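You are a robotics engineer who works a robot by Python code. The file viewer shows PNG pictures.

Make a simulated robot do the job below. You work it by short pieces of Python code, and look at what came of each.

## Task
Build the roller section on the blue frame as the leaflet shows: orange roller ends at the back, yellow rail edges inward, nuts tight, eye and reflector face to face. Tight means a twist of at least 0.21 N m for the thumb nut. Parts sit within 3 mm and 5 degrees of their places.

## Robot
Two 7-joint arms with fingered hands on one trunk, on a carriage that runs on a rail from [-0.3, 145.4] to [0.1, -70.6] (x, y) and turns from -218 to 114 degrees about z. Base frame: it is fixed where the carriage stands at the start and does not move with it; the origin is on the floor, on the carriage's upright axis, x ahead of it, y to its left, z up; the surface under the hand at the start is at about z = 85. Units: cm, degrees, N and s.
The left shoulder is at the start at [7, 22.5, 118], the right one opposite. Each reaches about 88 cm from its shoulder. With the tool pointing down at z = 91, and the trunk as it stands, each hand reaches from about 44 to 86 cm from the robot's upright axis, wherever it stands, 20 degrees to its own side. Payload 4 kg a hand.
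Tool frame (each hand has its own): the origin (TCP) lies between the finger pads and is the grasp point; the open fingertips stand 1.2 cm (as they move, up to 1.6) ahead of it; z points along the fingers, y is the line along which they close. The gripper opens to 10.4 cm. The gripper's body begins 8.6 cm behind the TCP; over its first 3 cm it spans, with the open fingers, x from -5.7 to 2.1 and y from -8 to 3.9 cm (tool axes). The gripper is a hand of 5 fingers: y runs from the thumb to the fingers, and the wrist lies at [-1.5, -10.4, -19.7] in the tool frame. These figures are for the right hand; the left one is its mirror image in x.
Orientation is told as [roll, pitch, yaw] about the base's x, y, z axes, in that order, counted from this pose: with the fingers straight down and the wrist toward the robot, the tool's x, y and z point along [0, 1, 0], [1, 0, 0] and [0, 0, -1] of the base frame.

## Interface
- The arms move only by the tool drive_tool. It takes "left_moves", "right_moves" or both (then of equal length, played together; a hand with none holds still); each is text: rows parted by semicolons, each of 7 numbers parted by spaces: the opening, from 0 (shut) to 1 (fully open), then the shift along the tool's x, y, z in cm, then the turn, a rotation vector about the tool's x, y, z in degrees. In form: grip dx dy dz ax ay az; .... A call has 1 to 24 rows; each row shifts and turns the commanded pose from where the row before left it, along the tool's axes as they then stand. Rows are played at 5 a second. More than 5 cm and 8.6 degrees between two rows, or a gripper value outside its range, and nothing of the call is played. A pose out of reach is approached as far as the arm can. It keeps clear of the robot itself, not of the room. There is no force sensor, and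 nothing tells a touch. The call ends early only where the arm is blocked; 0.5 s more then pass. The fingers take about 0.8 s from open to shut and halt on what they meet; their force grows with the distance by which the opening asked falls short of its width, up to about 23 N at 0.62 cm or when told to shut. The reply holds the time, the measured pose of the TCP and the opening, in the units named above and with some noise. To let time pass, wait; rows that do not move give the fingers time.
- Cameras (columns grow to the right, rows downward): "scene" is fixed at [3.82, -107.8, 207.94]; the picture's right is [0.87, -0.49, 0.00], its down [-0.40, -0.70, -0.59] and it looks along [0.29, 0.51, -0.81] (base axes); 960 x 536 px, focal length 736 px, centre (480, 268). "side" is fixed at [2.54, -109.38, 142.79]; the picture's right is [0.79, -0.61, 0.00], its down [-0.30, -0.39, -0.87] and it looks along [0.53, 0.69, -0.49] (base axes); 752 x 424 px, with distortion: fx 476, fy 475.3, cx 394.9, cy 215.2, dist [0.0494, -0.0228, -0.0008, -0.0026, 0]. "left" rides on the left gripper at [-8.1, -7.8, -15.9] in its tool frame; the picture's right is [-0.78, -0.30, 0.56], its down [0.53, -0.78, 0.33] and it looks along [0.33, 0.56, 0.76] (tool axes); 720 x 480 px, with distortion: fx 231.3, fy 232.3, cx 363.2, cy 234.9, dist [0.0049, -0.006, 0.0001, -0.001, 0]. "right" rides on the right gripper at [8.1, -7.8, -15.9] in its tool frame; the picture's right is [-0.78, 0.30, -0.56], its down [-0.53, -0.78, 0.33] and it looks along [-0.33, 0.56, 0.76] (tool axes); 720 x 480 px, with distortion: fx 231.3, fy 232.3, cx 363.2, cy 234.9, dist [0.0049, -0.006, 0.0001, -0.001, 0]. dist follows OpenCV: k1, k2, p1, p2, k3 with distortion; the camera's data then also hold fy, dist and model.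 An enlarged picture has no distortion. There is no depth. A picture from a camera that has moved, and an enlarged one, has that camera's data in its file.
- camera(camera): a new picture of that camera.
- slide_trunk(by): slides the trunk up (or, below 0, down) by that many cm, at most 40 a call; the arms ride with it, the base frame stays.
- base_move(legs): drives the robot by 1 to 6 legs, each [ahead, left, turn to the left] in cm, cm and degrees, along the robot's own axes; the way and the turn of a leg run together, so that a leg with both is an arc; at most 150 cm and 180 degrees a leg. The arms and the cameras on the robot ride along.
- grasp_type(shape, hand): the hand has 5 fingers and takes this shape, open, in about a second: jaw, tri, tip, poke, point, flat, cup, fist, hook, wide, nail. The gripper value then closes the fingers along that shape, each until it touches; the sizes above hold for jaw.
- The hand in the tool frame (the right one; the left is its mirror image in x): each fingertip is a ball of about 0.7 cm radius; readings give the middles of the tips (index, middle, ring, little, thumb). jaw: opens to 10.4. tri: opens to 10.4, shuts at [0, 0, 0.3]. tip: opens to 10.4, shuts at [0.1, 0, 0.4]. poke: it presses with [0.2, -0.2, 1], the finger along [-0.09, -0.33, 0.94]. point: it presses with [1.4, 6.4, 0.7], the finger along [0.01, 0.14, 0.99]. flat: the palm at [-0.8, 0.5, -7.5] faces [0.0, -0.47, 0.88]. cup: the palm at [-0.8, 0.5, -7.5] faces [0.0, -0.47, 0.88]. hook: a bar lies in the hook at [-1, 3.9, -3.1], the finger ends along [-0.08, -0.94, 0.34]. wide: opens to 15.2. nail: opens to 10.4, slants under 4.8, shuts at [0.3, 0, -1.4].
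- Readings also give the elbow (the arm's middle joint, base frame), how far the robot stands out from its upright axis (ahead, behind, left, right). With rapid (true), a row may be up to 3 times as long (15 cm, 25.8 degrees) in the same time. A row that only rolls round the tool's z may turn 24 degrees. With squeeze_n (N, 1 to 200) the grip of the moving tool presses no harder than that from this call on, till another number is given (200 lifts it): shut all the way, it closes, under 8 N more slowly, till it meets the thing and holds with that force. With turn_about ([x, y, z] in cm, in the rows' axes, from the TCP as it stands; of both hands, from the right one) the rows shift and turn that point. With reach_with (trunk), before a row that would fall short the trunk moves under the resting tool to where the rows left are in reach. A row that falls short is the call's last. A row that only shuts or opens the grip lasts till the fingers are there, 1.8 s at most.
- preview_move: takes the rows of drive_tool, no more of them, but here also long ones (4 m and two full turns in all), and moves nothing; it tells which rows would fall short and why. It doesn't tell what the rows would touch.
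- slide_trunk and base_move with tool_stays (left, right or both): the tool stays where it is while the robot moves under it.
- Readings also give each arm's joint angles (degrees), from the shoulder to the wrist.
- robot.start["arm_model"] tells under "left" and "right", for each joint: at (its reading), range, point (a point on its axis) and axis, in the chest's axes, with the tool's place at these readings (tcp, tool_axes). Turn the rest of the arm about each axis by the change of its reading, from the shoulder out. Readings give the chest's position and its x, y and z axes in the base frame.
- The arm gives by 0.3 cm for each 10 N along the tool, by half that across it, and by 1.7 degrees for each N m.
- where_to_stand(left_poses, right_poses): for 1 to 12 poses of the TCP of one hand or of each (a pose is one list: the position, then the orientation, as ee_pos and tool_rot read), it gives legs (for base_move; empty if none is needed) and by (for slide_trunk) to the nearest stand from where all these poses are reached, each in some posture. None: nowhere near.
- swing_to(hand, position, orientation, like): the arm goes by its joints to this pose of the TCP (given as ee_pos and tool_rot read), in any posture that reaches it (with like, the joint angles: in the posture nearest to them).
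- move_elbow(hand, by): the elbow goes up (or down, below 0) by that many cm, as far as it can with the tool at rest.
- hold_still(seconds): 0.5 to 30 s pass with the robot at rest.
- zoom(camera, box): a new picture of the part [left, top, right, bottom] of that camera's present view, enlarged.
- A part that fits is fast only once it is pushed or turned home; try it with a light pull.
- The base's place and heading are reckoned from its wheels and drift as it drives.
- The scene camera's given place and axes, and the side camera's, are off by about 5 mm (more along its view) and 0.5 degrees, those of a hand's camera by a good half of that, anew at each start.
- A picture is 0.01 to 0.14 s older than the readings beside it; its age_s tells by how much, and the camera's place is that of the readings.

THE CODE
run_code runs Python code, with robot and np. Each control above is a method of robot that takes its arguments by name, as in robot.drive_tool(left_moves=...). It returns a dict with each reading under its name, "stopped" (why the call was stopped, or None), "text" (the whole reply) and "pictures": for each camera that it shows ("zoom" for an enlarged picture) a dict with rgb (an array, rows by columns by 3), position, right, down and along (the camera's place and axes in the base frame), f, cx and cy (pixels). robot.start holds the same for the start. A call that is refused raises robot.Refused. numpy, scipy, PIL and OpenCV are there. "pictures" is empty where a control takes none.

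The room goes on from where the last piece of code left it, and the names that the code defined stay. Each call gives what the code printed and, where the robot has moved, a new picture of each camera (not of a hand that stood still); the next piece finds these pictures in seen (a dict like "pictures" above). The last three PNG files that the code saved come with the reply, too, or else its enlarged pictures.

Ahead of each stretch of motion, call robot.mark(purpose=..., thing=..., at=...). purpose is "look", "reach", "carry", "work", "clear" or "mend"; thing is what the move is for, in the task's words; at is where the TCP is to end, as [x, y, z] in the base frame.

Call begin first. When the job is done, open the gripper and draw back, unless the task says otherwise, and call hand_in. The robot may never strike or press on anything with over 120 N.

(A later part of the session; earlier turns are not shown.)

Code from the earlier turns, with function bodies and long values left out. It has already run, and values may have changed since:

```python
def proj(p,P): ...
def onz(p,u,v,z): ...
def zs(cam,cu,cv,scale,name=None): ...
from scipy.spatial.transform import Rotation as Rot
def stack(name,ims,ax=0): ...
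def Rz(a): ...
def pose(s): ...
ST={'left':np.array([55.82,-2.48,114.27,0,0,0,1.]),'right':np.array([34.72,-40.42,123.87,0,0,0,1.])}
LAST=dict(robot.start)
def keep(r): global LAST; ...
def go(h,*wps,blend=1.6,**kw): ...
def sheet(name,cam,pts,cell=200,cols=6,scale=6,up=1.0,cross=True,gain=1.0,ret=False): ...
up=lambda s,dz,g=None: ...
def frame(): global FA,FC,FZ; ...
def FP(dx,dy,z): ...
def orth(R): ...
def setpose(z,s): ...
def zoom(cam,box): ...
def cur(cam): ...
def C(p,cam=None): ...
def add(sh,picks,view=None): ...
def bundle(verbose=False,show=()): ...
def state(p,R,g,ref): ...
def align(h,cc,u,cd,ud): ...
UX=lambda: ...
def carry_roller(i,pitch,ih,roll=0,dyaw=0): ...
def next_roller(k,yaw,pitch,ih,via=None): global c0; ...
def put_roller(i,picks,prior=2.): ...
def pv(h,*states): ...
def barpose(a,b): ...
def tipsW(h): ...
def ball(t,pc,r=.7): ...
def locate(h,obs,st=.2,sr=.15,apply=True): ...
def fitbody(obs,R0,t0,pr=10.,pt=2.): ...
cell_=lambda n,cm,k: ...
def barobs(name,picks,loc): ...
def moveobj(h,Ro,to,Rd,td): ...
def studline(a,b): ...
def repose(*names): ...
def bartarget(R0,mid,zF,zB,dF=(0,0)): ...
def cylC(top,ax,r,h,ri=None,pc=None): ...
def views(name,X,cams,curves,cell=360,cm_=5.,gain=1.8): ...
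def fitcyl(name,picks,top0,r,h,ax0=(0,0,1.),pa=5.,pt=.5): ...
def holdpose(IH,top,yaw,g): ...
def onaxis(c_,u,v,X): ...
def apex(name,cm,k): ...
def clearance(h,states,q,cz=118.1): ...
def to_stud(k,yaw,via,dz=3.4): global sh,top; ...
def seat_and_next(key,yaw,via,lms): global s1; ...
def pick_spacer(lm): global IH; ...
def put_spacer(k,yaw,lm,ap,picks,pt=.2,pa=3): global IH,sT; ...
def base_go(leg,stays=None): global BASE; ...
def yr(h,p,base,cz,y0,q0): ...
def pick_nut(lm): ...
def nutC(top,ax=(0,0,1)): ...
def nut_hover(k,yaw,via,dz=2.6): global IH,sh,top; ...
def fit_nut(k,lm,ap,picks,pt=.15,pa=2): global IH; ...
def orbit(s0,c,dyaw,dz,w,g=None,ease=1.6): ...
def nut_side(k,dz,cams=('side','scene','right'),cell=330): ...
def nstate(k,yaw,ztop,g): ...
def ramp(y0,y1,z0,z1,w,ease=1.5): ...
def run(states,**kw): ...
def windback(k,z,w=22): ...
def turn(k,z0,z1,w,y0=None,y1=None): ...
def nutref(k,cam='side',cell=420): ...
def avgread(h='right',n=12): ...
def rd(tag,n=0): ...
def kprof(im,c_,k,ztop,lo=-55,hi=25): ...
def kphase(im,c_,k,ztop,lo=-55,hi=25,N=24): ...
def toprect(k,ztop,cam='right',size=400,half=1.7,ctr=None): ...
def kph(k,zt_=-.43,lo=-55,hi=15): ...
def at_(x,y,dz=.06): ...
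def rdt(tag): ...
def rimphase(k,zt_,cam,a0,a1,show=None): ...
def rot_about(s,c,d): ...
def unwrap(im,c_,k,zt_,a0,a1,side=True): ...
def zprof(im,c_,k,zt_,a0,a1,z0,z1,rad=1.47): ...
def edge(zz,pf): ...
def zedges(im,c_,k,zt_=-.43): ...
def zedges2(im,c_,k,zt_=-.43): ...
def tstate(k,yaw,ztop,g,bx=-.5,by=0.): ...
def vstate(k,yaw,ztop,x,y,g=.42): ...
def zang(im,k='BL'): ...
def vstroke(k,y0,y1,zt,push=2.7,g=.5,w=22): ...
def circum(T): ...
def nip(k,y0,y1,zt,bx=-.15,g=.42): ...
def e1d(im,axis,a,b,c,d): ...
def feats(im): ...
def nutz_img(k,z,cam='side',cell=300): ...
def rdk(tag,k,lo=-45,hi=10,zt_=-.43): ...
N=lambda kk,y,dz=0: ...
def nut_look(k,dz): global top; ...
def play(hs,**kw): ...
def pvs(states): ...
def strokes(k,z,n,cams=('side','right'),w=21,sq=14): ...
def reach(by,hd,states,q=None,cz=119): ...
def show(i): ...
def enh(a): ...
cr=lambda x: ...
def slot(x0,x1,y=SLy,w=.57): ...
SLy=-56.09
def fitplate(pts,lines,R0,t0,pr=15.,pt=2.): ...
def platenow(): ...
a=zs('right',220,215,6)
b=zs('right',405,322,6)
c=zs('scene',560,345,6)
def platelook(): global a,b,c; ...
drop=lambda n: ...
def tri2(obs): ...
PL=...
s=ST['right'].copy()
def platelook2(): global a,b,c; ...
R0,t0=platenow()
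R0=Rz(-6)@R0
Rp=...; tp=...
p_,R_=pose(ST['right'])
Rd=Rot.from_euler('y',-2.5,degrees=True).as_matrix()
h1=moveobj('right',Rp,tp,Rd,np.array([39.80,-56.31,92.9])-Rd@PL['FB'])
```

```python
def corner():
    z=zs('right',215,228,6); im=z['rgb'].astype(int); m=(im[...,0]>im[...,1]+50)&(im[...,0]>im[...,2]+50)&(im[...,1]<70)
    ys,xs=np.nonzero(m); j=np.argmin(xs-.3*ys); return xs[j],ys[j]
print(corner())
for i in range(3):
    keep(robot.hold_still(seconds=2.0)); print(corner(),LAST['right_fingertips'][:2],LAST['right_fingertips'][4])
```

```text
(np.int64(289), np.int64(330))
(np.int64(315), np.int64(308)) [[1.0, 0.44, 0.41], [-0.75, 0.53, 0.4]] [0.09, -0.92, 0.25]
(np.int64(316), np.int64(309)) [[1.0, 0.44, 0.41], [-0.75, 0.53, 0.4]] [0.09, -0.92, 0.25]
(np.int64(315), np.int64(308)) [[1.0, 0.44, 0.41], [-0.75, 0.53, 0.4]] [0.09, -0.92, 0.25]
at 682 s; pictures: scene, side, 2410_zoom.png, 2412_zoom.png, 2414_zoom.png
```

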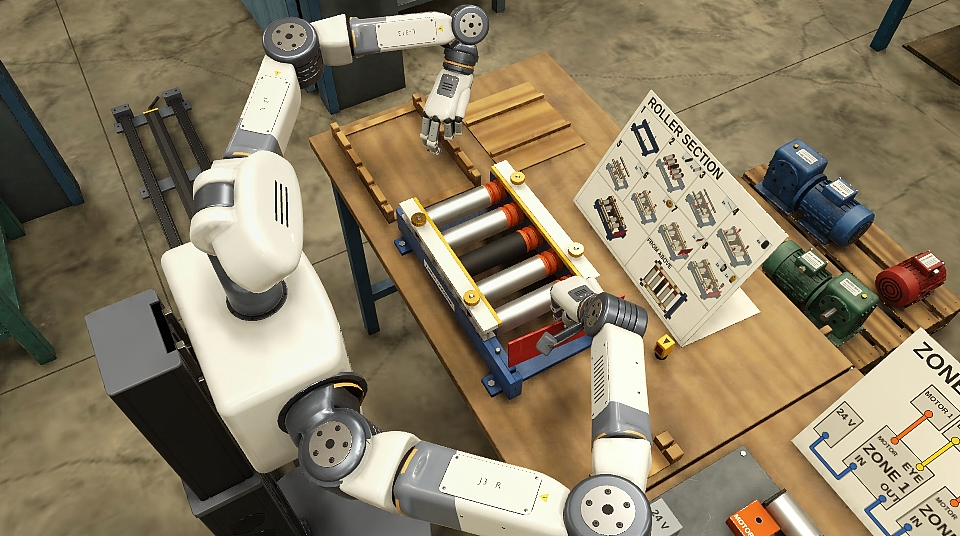

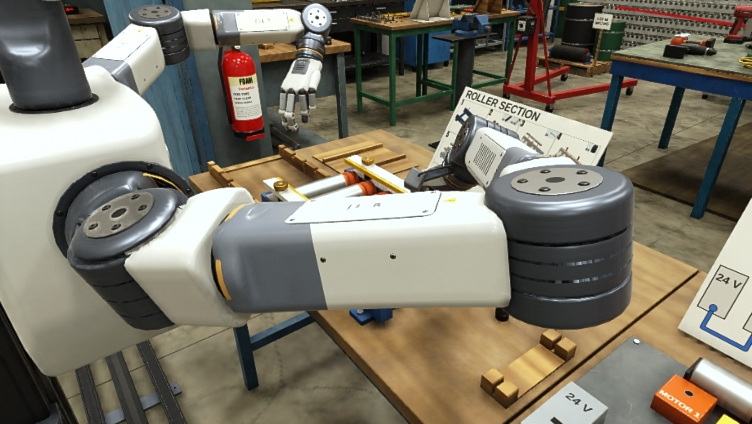

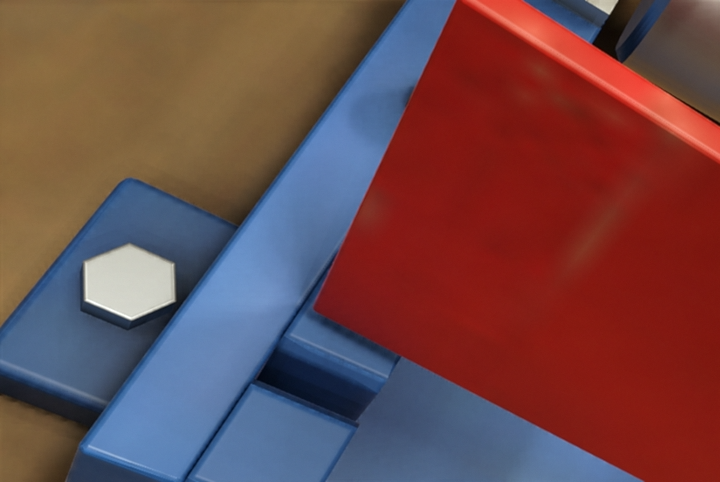

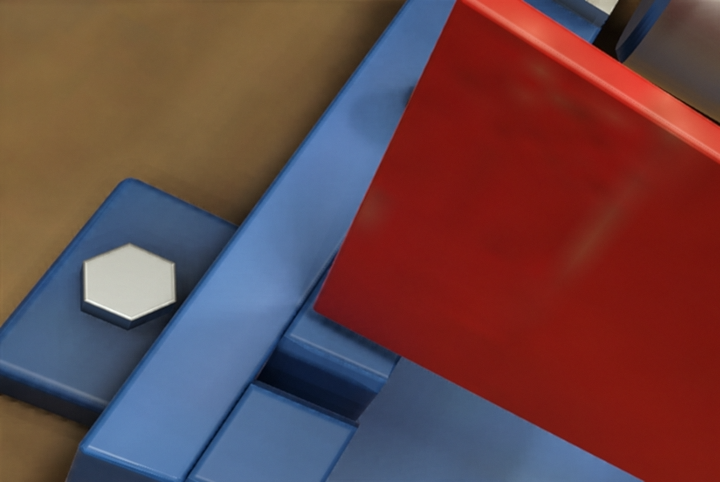

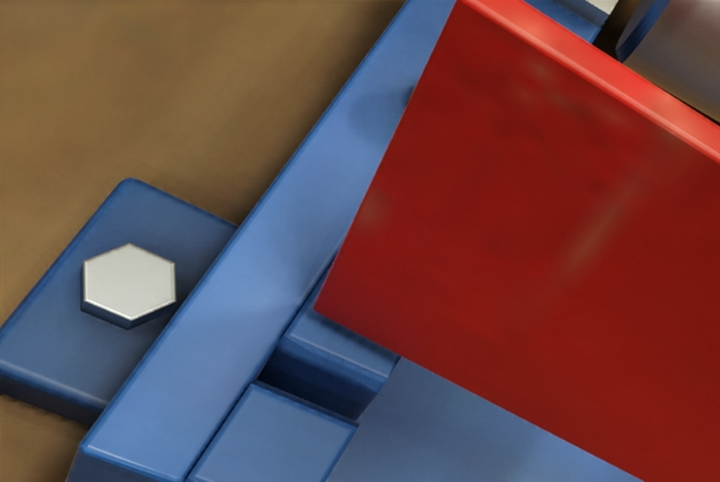

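```python
x=locate('right',[('lm',{'sFR':(124,118),'sBL':(361,123),'sFL':(606,121),'boltFR':(839,115)})],st=.2,sr=.25)
platelook()
```

```text
locate right [ 0.   -0.   -0.01 -0.02 -0.18  0.16] res [ 0.  0.  1.  0. -1. -0.  0. -0.]
a {'FT': array([467.,  48.]), 'FTf': array([488.,  18.]), 'FB': array([331., 349.]), 'BB': array([1495.,  818.])}
b {'FT': array([-666., -528.]), 'FTf': array([-646., -557.]), 'FB': array([-802., -228.]), 'BB': array([360., 241.])}
c {'FT': array([195., 288.]), 'FTf': array([188., 277.]), 'FB': array([196., 429.]), 'BB': array([823.,  95.])}
at 682 s; pictures: z1.png, z2.png
```

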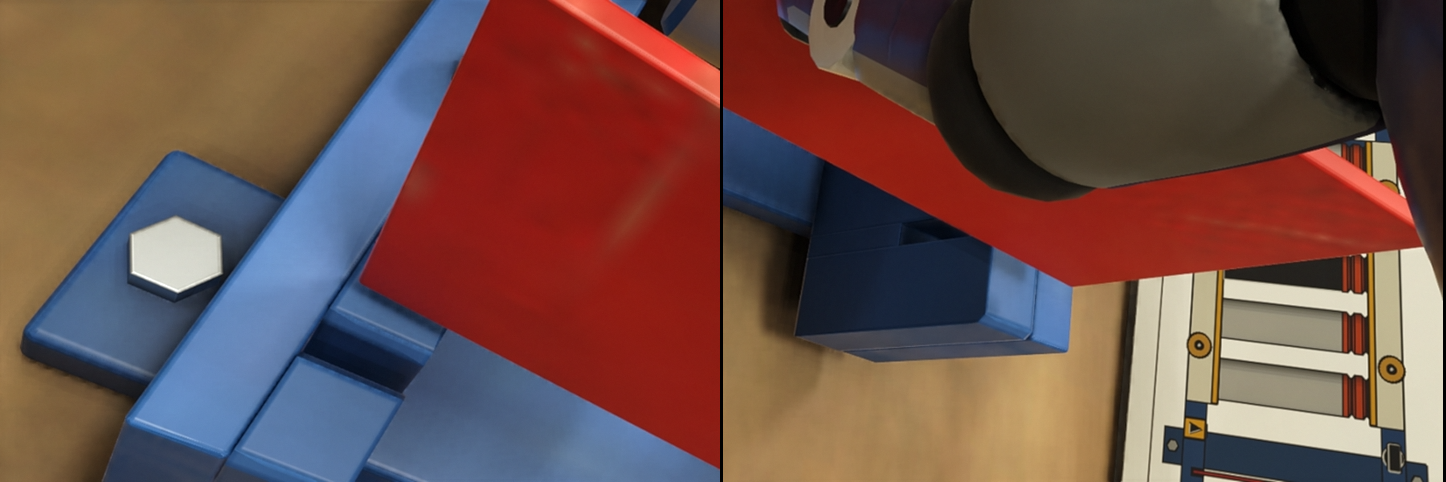

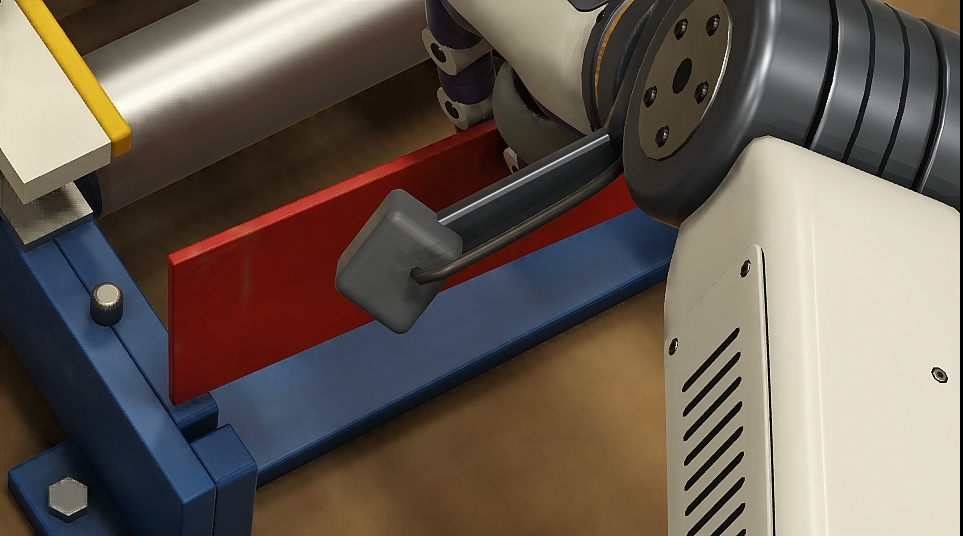

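```python
R0,t0=platenow(); R0=Rz(-5)@R0
Rp,tp=fitplate([(a,'FB',360,283),(b,'BB',1073-723,287),(c,'FT',174,266),(c,'FTf',168,255),(c,'FB',175,406)],
 [(a,'FT','BT',720,104),(a,'FB','FT',490,0),(a,'FB','BB',720,467),(b,'FB','BB',0,108),(b,'BB','BT',1422-723,246),(b,'FTf','BTf',1327-723,149),(c,'FB','BB',373,318),(c,'FB','BB',637,207),(c,'FTf','BTf',455,135)],R0,t0)
print({n:(Rp@np.array(PL[n])+tp).round(2) for n in ['FB','BB','FT','BT']})
print('FB tri',tri2([(a,360,283),(c,175,406)]).round(2),'near corner',onz(C(a),300,353,FZ).round(2),onz(C(a),404,394,FZ).round(2),'far',onz(C(a),324,311,FZ).round(2))
p_,R_=pose(ST['right']); IHp=(R_.T@Rp,R_.T@(tp-p_))
Rd=Rot.from_euler('y',-2.3,degrees=True).as_matrix()
h1=moveobj('right',Rp,tp,Rd,np.array([39.80,-56.32,92.8])-Rd@PL['FB']); print(h1)
go('right',(h1,.5,1.6))
print(LAST['right_fingertips'])
sheet('lm','right',['sFR','sBL','sFL','boltFR'],cell=240,cols=5,up=1.2)
platelook()
```

```text
plate t [ 50.77 -56.08  97.61] rot [ 0.3  -2.65 -4.86] sd [0.01 0.02 0.04 0.14 0.14 0.1 ] res [ 1.  1. -2. -1. -1. -2. -2. -3. -1. -1. -2.  0. -2.  1. -3.  4. -1.  1.  4.]
{'FB': array([ 39.69, -55.31,  92.83]), 'BB': array([ 62.21, -57.23,  93.87]), 'FT': array([ 39.3 , -55.34, 101.36]), 'BT': array([ 61.81, -57.26, 102.4 ])}
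FB tri [ 39.69 -55.35  92.87] near corner [ 39.55 -56.43  92.5 ] [ 40.9 -56.4  92.5] far [ 39.5  -55.76  92.5 ]
[ 50.729 -55.926 100.366  -5.408  -5.537  88.814   0.   ]
right [50.9, -55.78, 100.43] [-5.4, -5.5, 88.7] err [0.17 0.15 0.06] [-0.   0.  -0.1] gap 0.01 q [ 105   51 -108  106  125  -46  -50] t 683.6 cz 118.22
[[1.0, 0.44, 0.41], [-0.75, 0.53, 0.4], [-2.54, -0.44, -6.56], [-3.74, -0.54, -7.02], [0.09, -0.92, 0.25]]
a {'FT': array([473.,  34.]), 'FTf': array([495.,   9.]), 'FB': array([330., 349.]), 'BB': array([1453.,  929.])}
b {'FT': array([-618., -651.]), 'FTf': array([-595., -677.]), 'FB': array([-760., -338.]), 'BB': array([360., 241.])}
c {'FT': array([195., 288.]), 'FTf': array([188., 277.]), 'FB': array([194., 430.]), 'BB': array([822.,  99.])}
at 684 s; pictures: scene, right, side, lm.png, z1.png, z2.png
```

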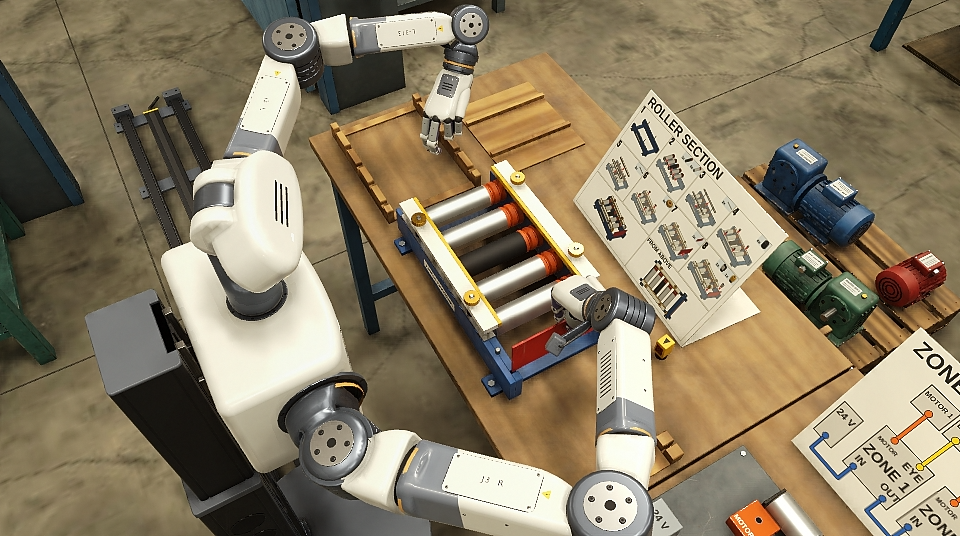

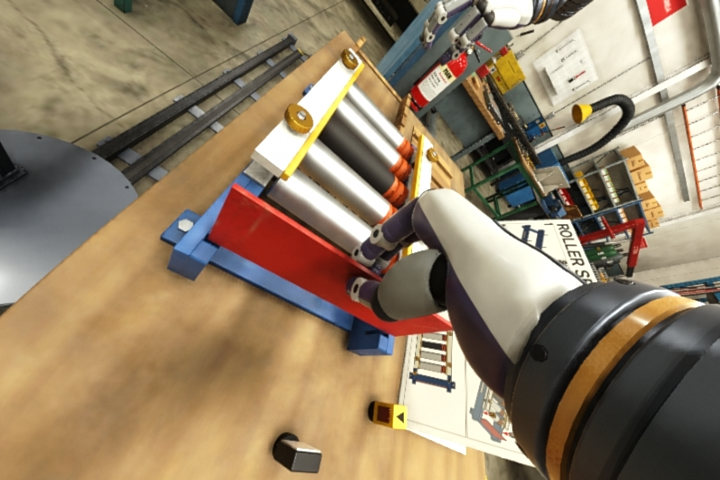

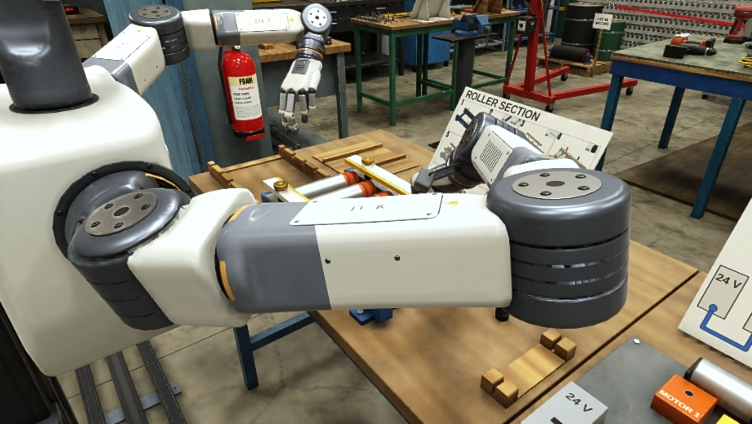

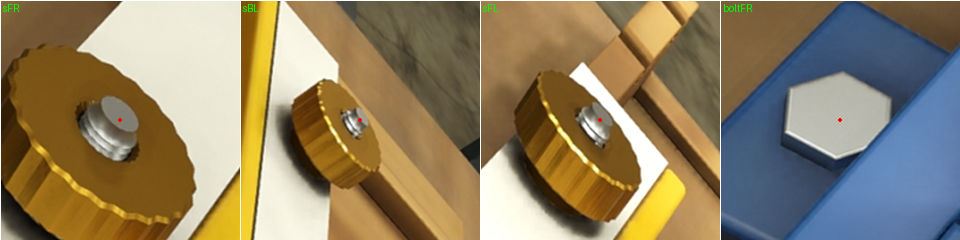

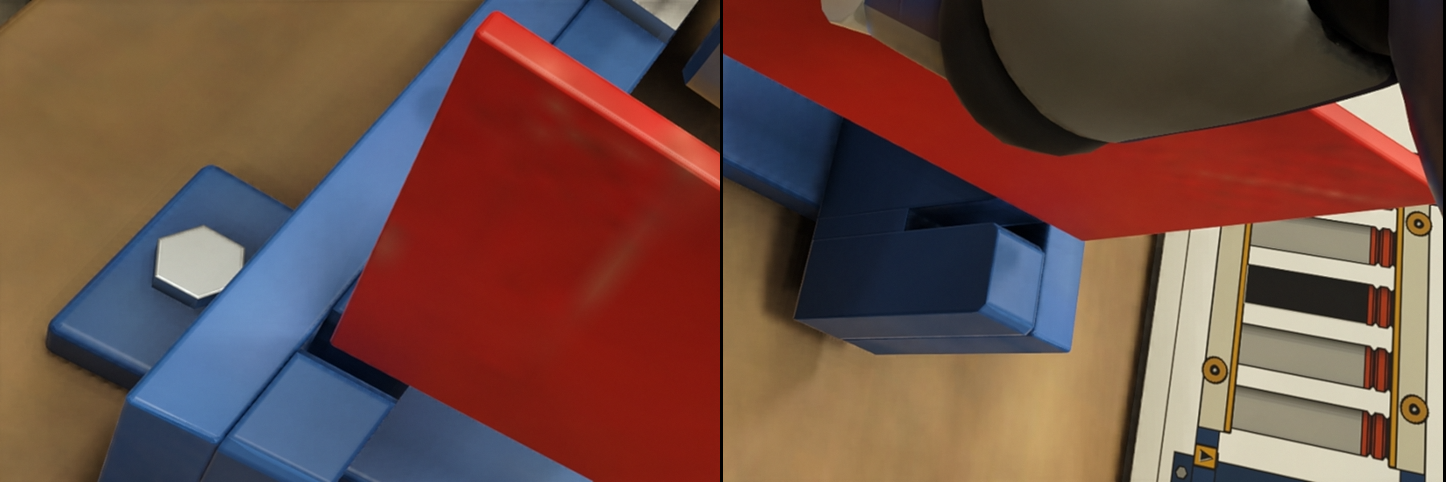

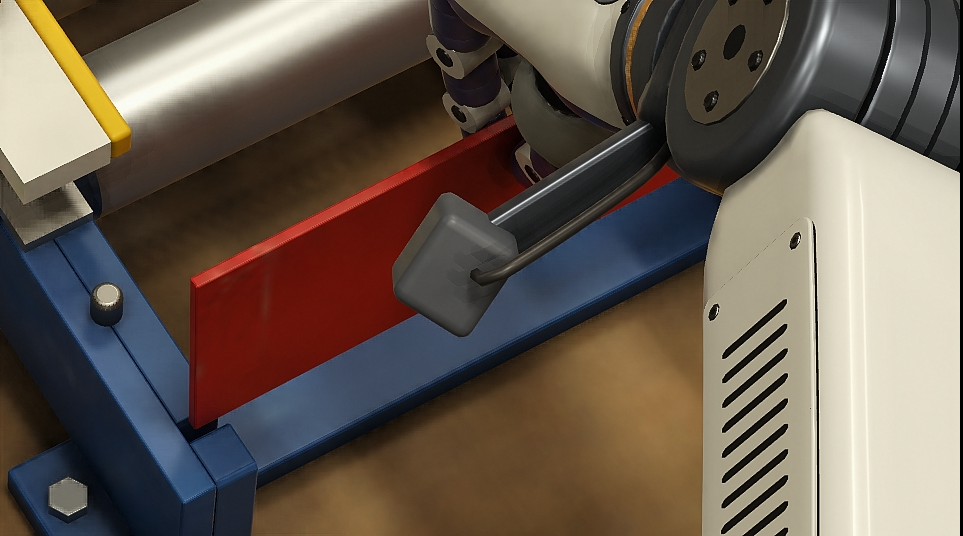

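```python
x=locate('right',[('lm',{'sFR':(119,114),'sBL':(362,117),'sFL':(602,116),'boltFR':(838,114)})],st=.2,sr=.25)
setpose(a,ST['right']); setpose(b,ST['right'])
R0,t0=platenow()
Rp,tp=fitplate([(a,'FT',476,36),(a,'FB',330,346),(b,'BB',1085-723,241),(c,'FT',196,288),(c,'FTf',190,278),(c,'FB',195,430)],
 [(a,'FT','BT',720,187),(a,'FB','BB',593,482),(b,'FB','BB',0,54),(b,'BB','BT',1437-723,205),(b,'FTf','BTf',1337-723,102),(c,'FB','BB',414,314),(c,'FB','BB',680,177),(c,'FTf','BTf',465,139)],R0,t0)
print({n:(Rp@np.array(PL[n])+tp).round(2) for n in ['FB','BB','FT','BT']})
FBt=tri2([(a,330,346),(c,195,430)]); nc=onz(C(a),295,350,FZ)
print('FB tri',FBt.round(2),'near corner',nc.round(2),onz(C(a),393,400,FZ).round(2),'far',onz(C(a),328,313,FZ).round(2))
print('back near',onz(C(b),996-723,223,FZ).round(2),onz(C(b),1046-723,248,FZ).round(2))
p_,R_=pose(ST['right']); IHp=(R_.T@Rp,R_.T@(tp-p_))
s=ST['right'].copy(); d=np.array([nc[0]+.24,nc[1]+.13])-FBt[:2]; print('shift',d)
if abs(d).max()<.2:
    s[:2]+=d
    go('right',(up(s,-.15),.3),(up(s,-.95),.4),blend=1.)
    print(LAST['right_fingertips'])
    sheet('lm','right',['sFR','sBL','sFL','boltFR'],cell=240,cols=5,up=1.2)
    platelook()
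```

```text
locate right [ 0.07 -0.02 -0.03 -0.08  0.03  0.07] res [ 0. -0.  0.  0. -0. -0.  0.  0.]
plate t [ 51.01 -56.15  97.51] rot [ 0.14 -2.2  -0.01] sd [0.01 0.02 0.04 0.13 0.13 0.1 ] res [-2. -2.  2.  0. -2.  0.  3. -0.  1. -1.  2. -1. -2. -0. -0. -1.  2. -1.  1.  3.]
{'FB': array([ 39.87, -56.34,  92.81]), 'BB': array([ 62.47, -56.34,  93.68]), 'FT': array([ 39.54, -56.36, 101.35]), 'BT': array([ 62.15, -56.36, 102.21])}
FB tri [ 39.84 -56.29  92.7 ] near corner [ 39.53 -56.51  92.5 ] [ 40.9  -56.48  92.5 ] far [ 39.55 -55.81  92.5 ]
back near [ 61.11 -56.39  92.5 ] [ 62.62 -56.36  92.5 ]
shift [-0.076 -0.084]
right [50.69, -56.06, 99.31] [-5.2, -5.6, 88.7] err [-0.04 -0.03 -0.07] [ 0.1  0.2 -0.2] gap 0.01 q [ 106   50 -110  106  126  -44  -51] t 684.7 cz 117.82
[[0.94, 0.59, 0.45], [-0.75, 0.53, 0.4], [-2.54, -0.44, -6.56], [-3.74, -0.54, -7.02], [0.04, -0.84, 0.32]]
a {'FT': array([473.,  36.]), 'FTf': array([496.,  11.]), 'FB': array([331., 349.]), 'BB': array([1453.,  932.])}
b {'FT': array([-617., -653.]), 'FTf': array([-594., -678.]), 'FB': array([-759., -341.]), 'BB': array([360., 241.])}
c {'FT': array([197., 308.]), 'FTf': array([189., 297.]), 'FB': array([195., 448.]), 'BB': array([819., 119.])}
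at 685 s; pictures: scene, right, side, lm.png, z1.png, z2.png
```

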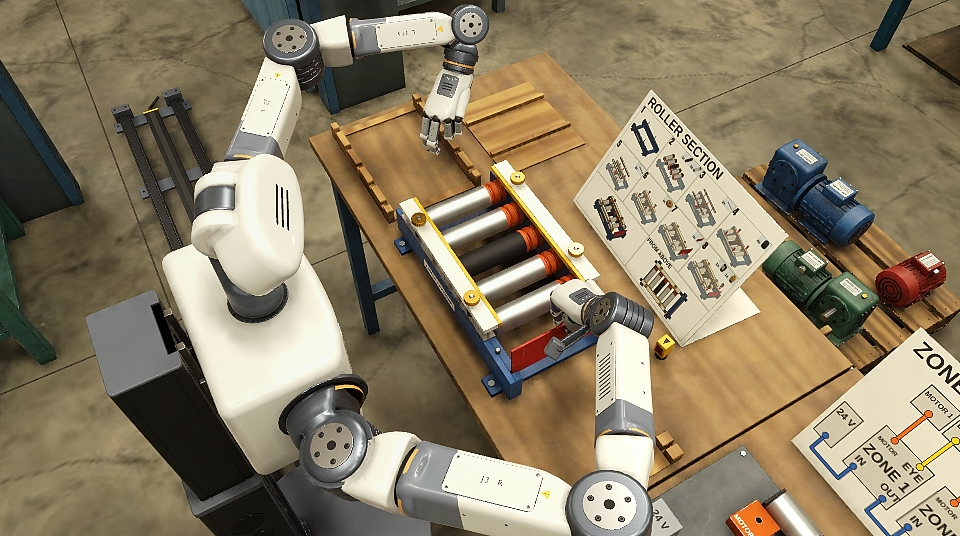

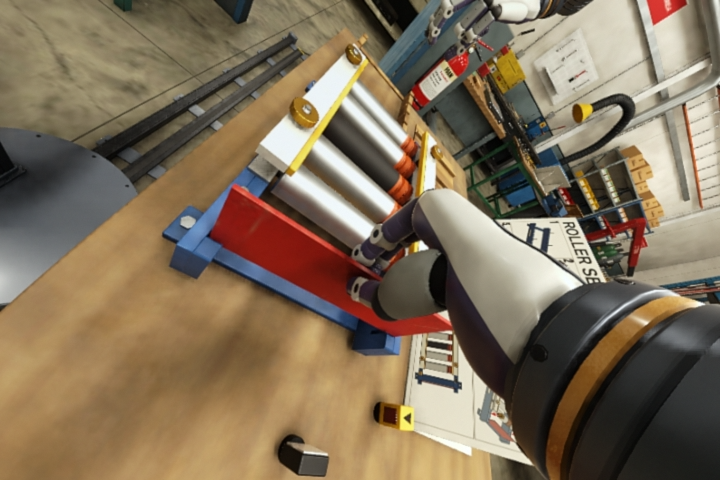

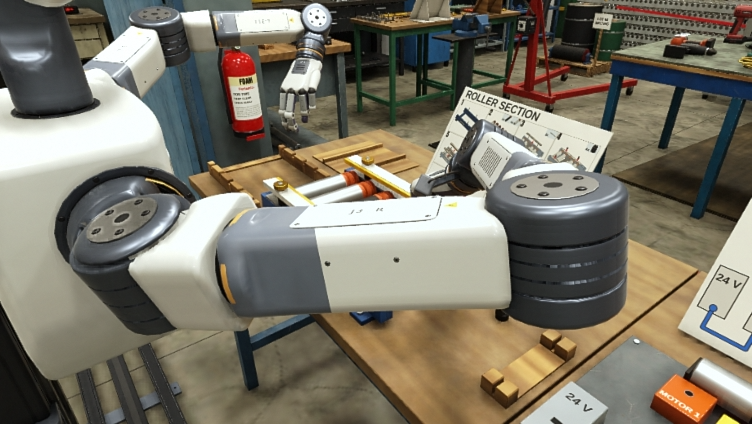

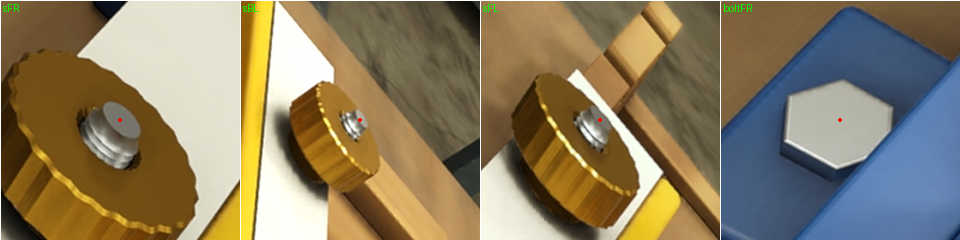

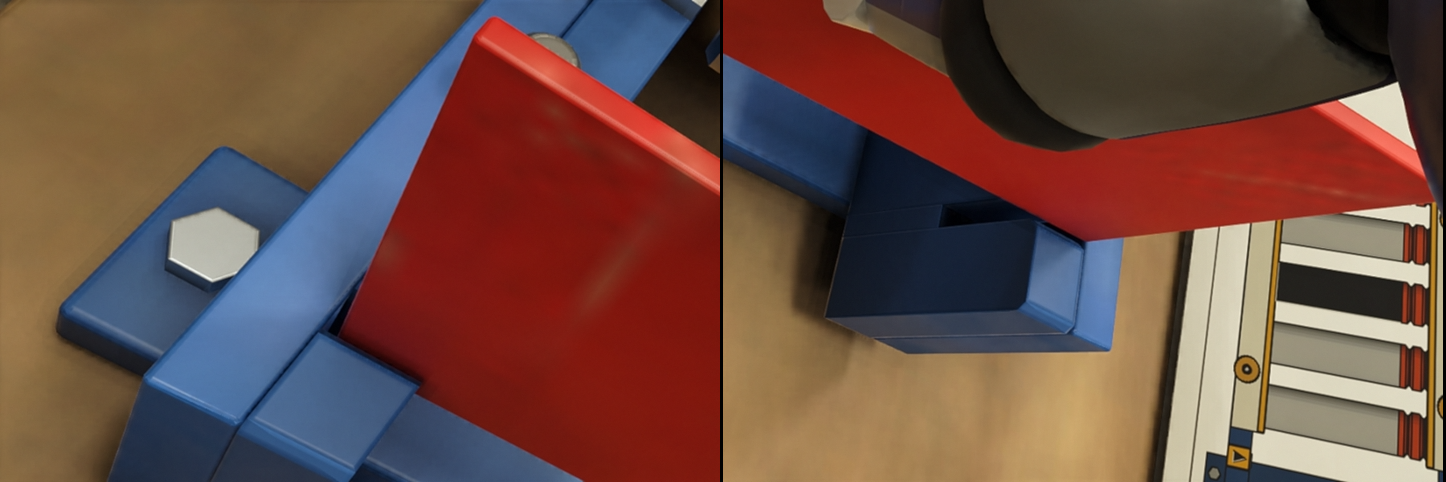

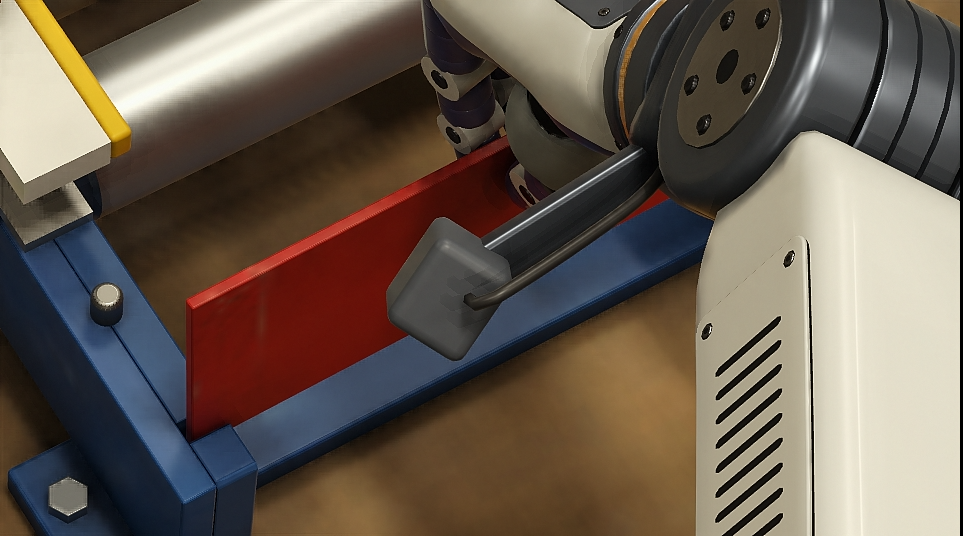

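```python
x=locate('right',[('lm',{'sFR':(122,119),'sBL':(362,120),'sFL':(602,121),'boltFR':(839,124)})],st=.2,sr=.25)
setpose(a,ST['right']); setpose(b,ST['right'])
R0,t0=platenow()
Rp,tp=fitplate([(a,'FT',475,40),(b,'BB',1087-723,241),(c,'FT',192,309),(c,'FTf',186,299)],
 [(a,'FT','BT',720,194),(a,'FB','FT',340,335),(a,'FB','BB',587,482),(b,'FB','BB',0,54),(b,'BB','BT',1437-723,202),(b,'FTf','BTf',1341-723,101),(c,'FB','BB',403,338),(c,'FB','BB',240,424),(c,'FTf','BTf',460,159)],R0,t0)
print({n:(Rp@np.array(PL[n])+tp).round(2) for n in ['FB','BB','FT','BT']})
print('front near',onz(C(a),322,332,FZ).round(2),onz(C(a),421,382,FZ).round(2))
print('back near',onz(C(b),1036-723,221,FZ).round(2),onz(C(b),1086-723,246,FZ).round(2),'seam',onz(C(b),1076-723,328,FZ).round(2))
views('v2',[62,SLy,FZ],['right'],[],cell=520,cm_=3.,gain=2.2)
```

```text
locate right [-0.02  0.07 -0.1   0.08  0.05  0.01] res [ 0.  1.  0.  1. -1. -1.  0. -1.]
plate t [ 50.94 -56.13  96.43] rot [ 0.07 -2.51 -0.02] sd [0.01 0.02 0.04 0.15 0.14 0.11] res [-2. -1. -1. -0.  2. -0.  1. -1.  0. -2. -1.  1. -1.  1.  1.  0.  2.]
{'FB': array([ 39.82, -56.32,  91.67]), 'BB': array([ 62.42, -56.33,  92.65]), 'FT': array([ 39.45, -56.33, 100.2 ]), 'BT': array([ 62.05, -56.34, 101.19])}
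front near [ 39.59 -56.49  92.5 ] [ 40.94 -56.45  92.5 ]
back near [ 61.11 -56.4   92.5 ] [ 62.61 -56.36  92.5 ] seam [ 62.63 -57.94  92.5 ]
at 685 s; pictures: v2.png
```

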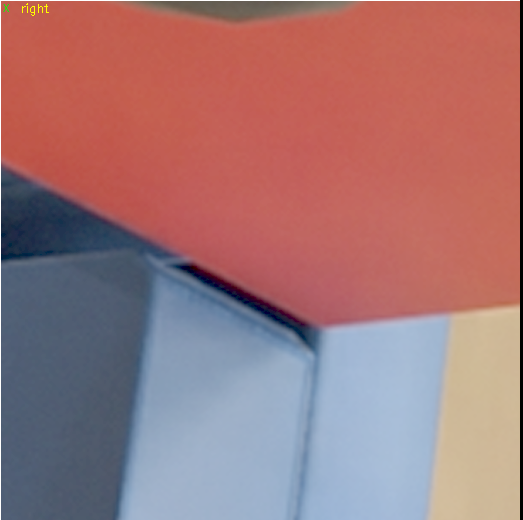

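```python
p_,R_=pose(ST['right']); IHp=(R_.T@Rp,R_.T@(tp-p_))
s=ST['right'].copy(); s[1]+=.05; s[0]-=.02
Rd=Rot.from_euler('y',-1.2,degrees=True).as_matrix()
h2=moveobj('right',Rp,tp,Rd,[51.0,-56.09,95.3])
go('right',(up(s,-.1),.2),(up(s,-.5),.4),(h2,.45,1.),blend=1.)
print(LAST['right_fingertips'])
sheet('lm','right',['sFR','sBL','sFL','boltFR'],cell=240,cols=5,up=1.2)
platelook()
```

```text
right [50.9, -55.94, 98.26] [-4.1, -5.6, 88.7] err [ 0.07 -0.02  0.09] [ 0.2 -0.1 -0.1] gap 0.01 q [ 104   50 -110  105  126  -45  -51] t 686.0 cz 117.82
[[0.94, 0.59, 0.45], [-0.75, 0.53, 0.4], [-2.54, -0.44, -6.56], [-3.74, -0.54, -7.02], [0.04, -0.84, 0.32]]
a {'FT': array([470.,  35.]), 'FTf': array([492.,  10.]), 'FB': array([331., 349.]), 'BB': array([1453.,  929.])}
b {'FT': array([-620., -650.]), 'FTf': array([-598., -675.]), 'FB': array([-759., -337.]), 'BB': array([359., 241.])}
c {'FT': array([197., 321.]), 'FTf': array([189., 310.]), 'FB': array([191., 462.]), 'BB': array([810., 141.])}
at 686 s; pictures: scene, right, side, lm.png, z1.png, z2.png
```

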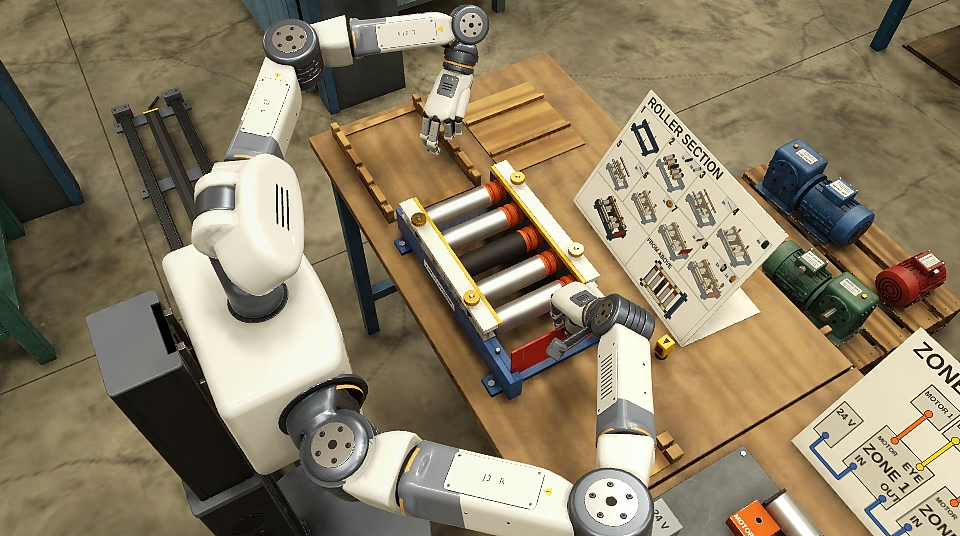

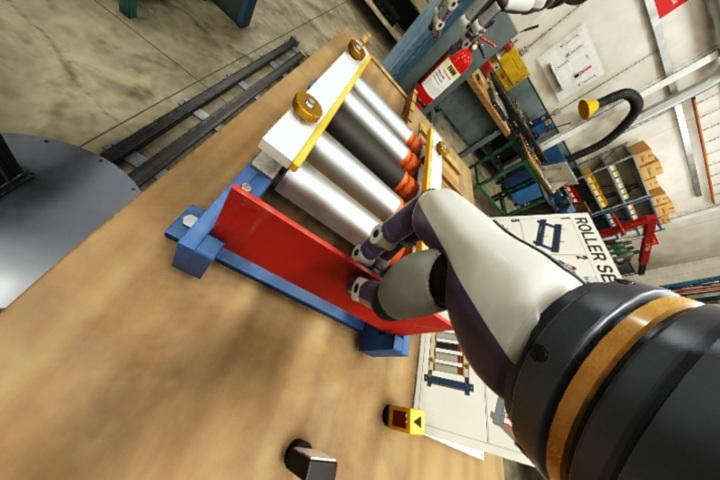

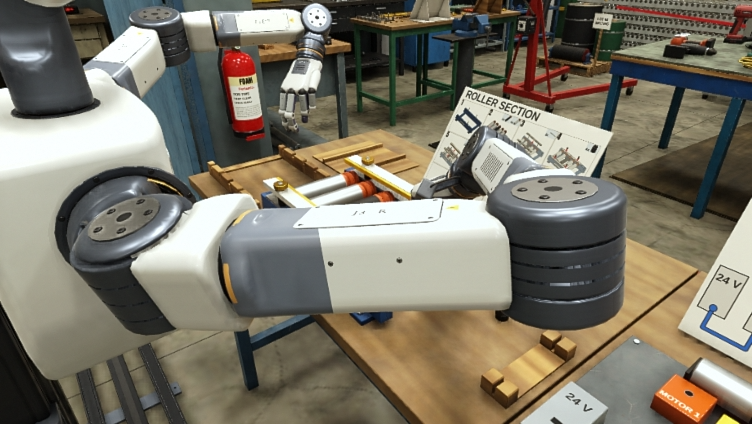

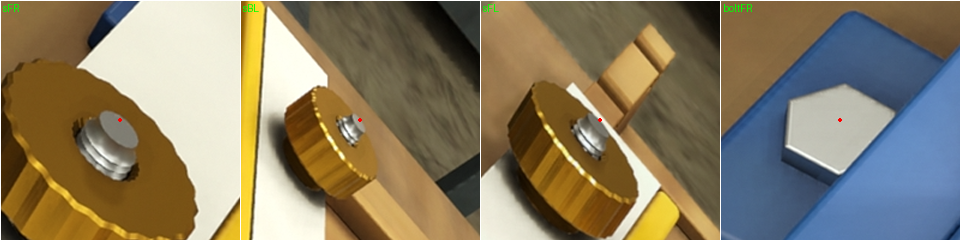

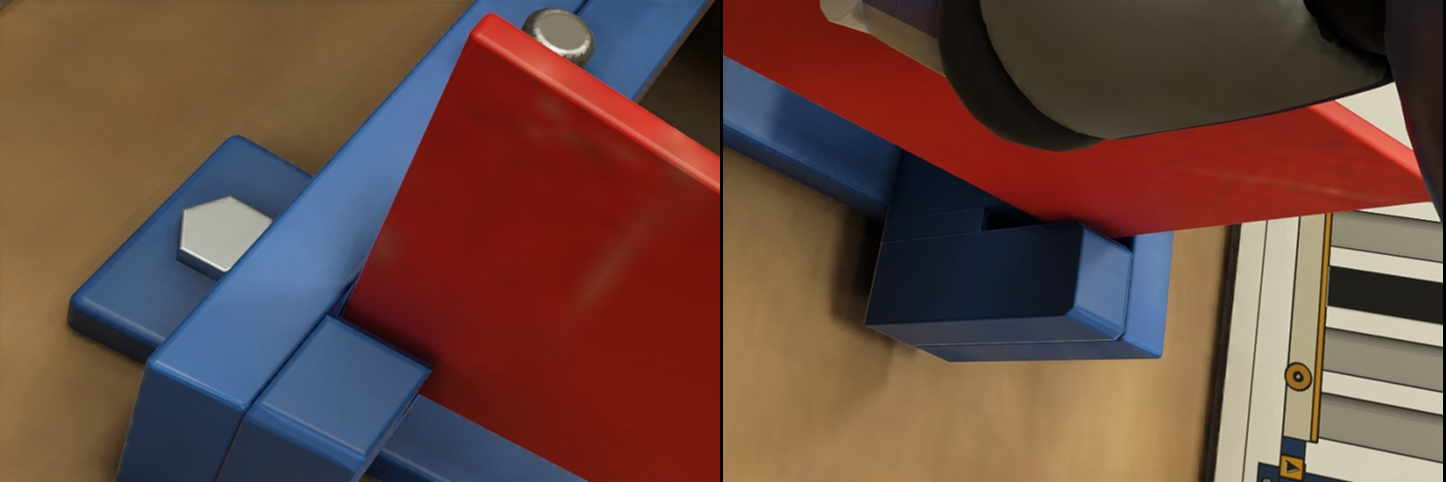

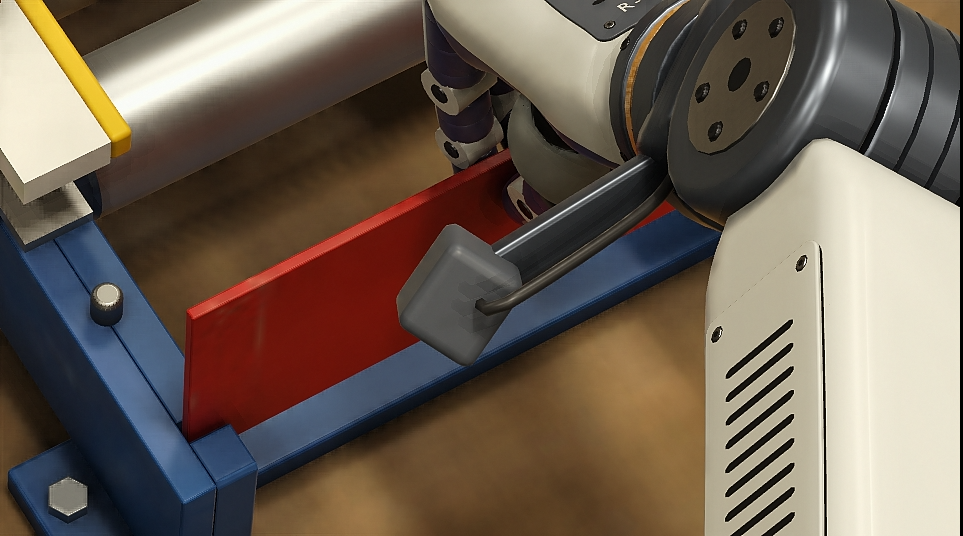

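```python
x=locate('right',[('lm',{'sFR':(118,129),'sBL':(358,123),'sFL':(597,125),'boltFR':(843,127)})],st=.2,sr=.25)
R0,t0=platenow(); print(t0)
h3=moveobj('right',R0,t0,np.eye(3),[51.08,-56.14,93.65])
go('right',(h3,.5,1.))
print(LAST['right_fingertips'],np.array(LAST['chest axes'])[2,:2]*1e3)
sheet('lm','right',['sFR','sBL','sFL','boltFR','pF'],cell=240,cols=5,up=1.2)
platelook()
```

```text
locate right [-0.06  0.01  0.1  -0.01  0.05 -0.06] res [ 0. -0. -0. -1.  0.  0. -0.  0.]
[ 50.942 -56.078  95.398]
right [51.05, -55.96, 96.81] [-2.8, -5.7, 88.5] err [0.08 0.01 0.29] [ 0.3  0.  -0.2] gap 0.01 q [ 102   49 -110  103  126  -45  -53] t 687.4 cz 117.83
[[0.94, 0.59, 0.45], [-0.96, 0.6, 0.31], [-2.54, -0.44, -6.56], [-3.74, -0.54, -7.02], [0.04, -0.84, 0.32]] [0. 0.]
a {'FT': array([470.,  35.]), 'FTf': array([492.,  10.]), 'FB': array([331., 349.]), 'BB': array([1453.,  929.])}
b {'FT': array([-620., -650.]), 'FTf': array([-598., -675.]), 'FB': array([-759., -337.]), 'BB': array([359., 241.])}
c {'FT': array([201., 345.]), 'FTf': array([193., 334.]), 'FB': array([190., 486.]), 'BB': array([801., 174.])}
at 687 s; pictures: scene, right, side, lm.png, z1.png, z2.png
```

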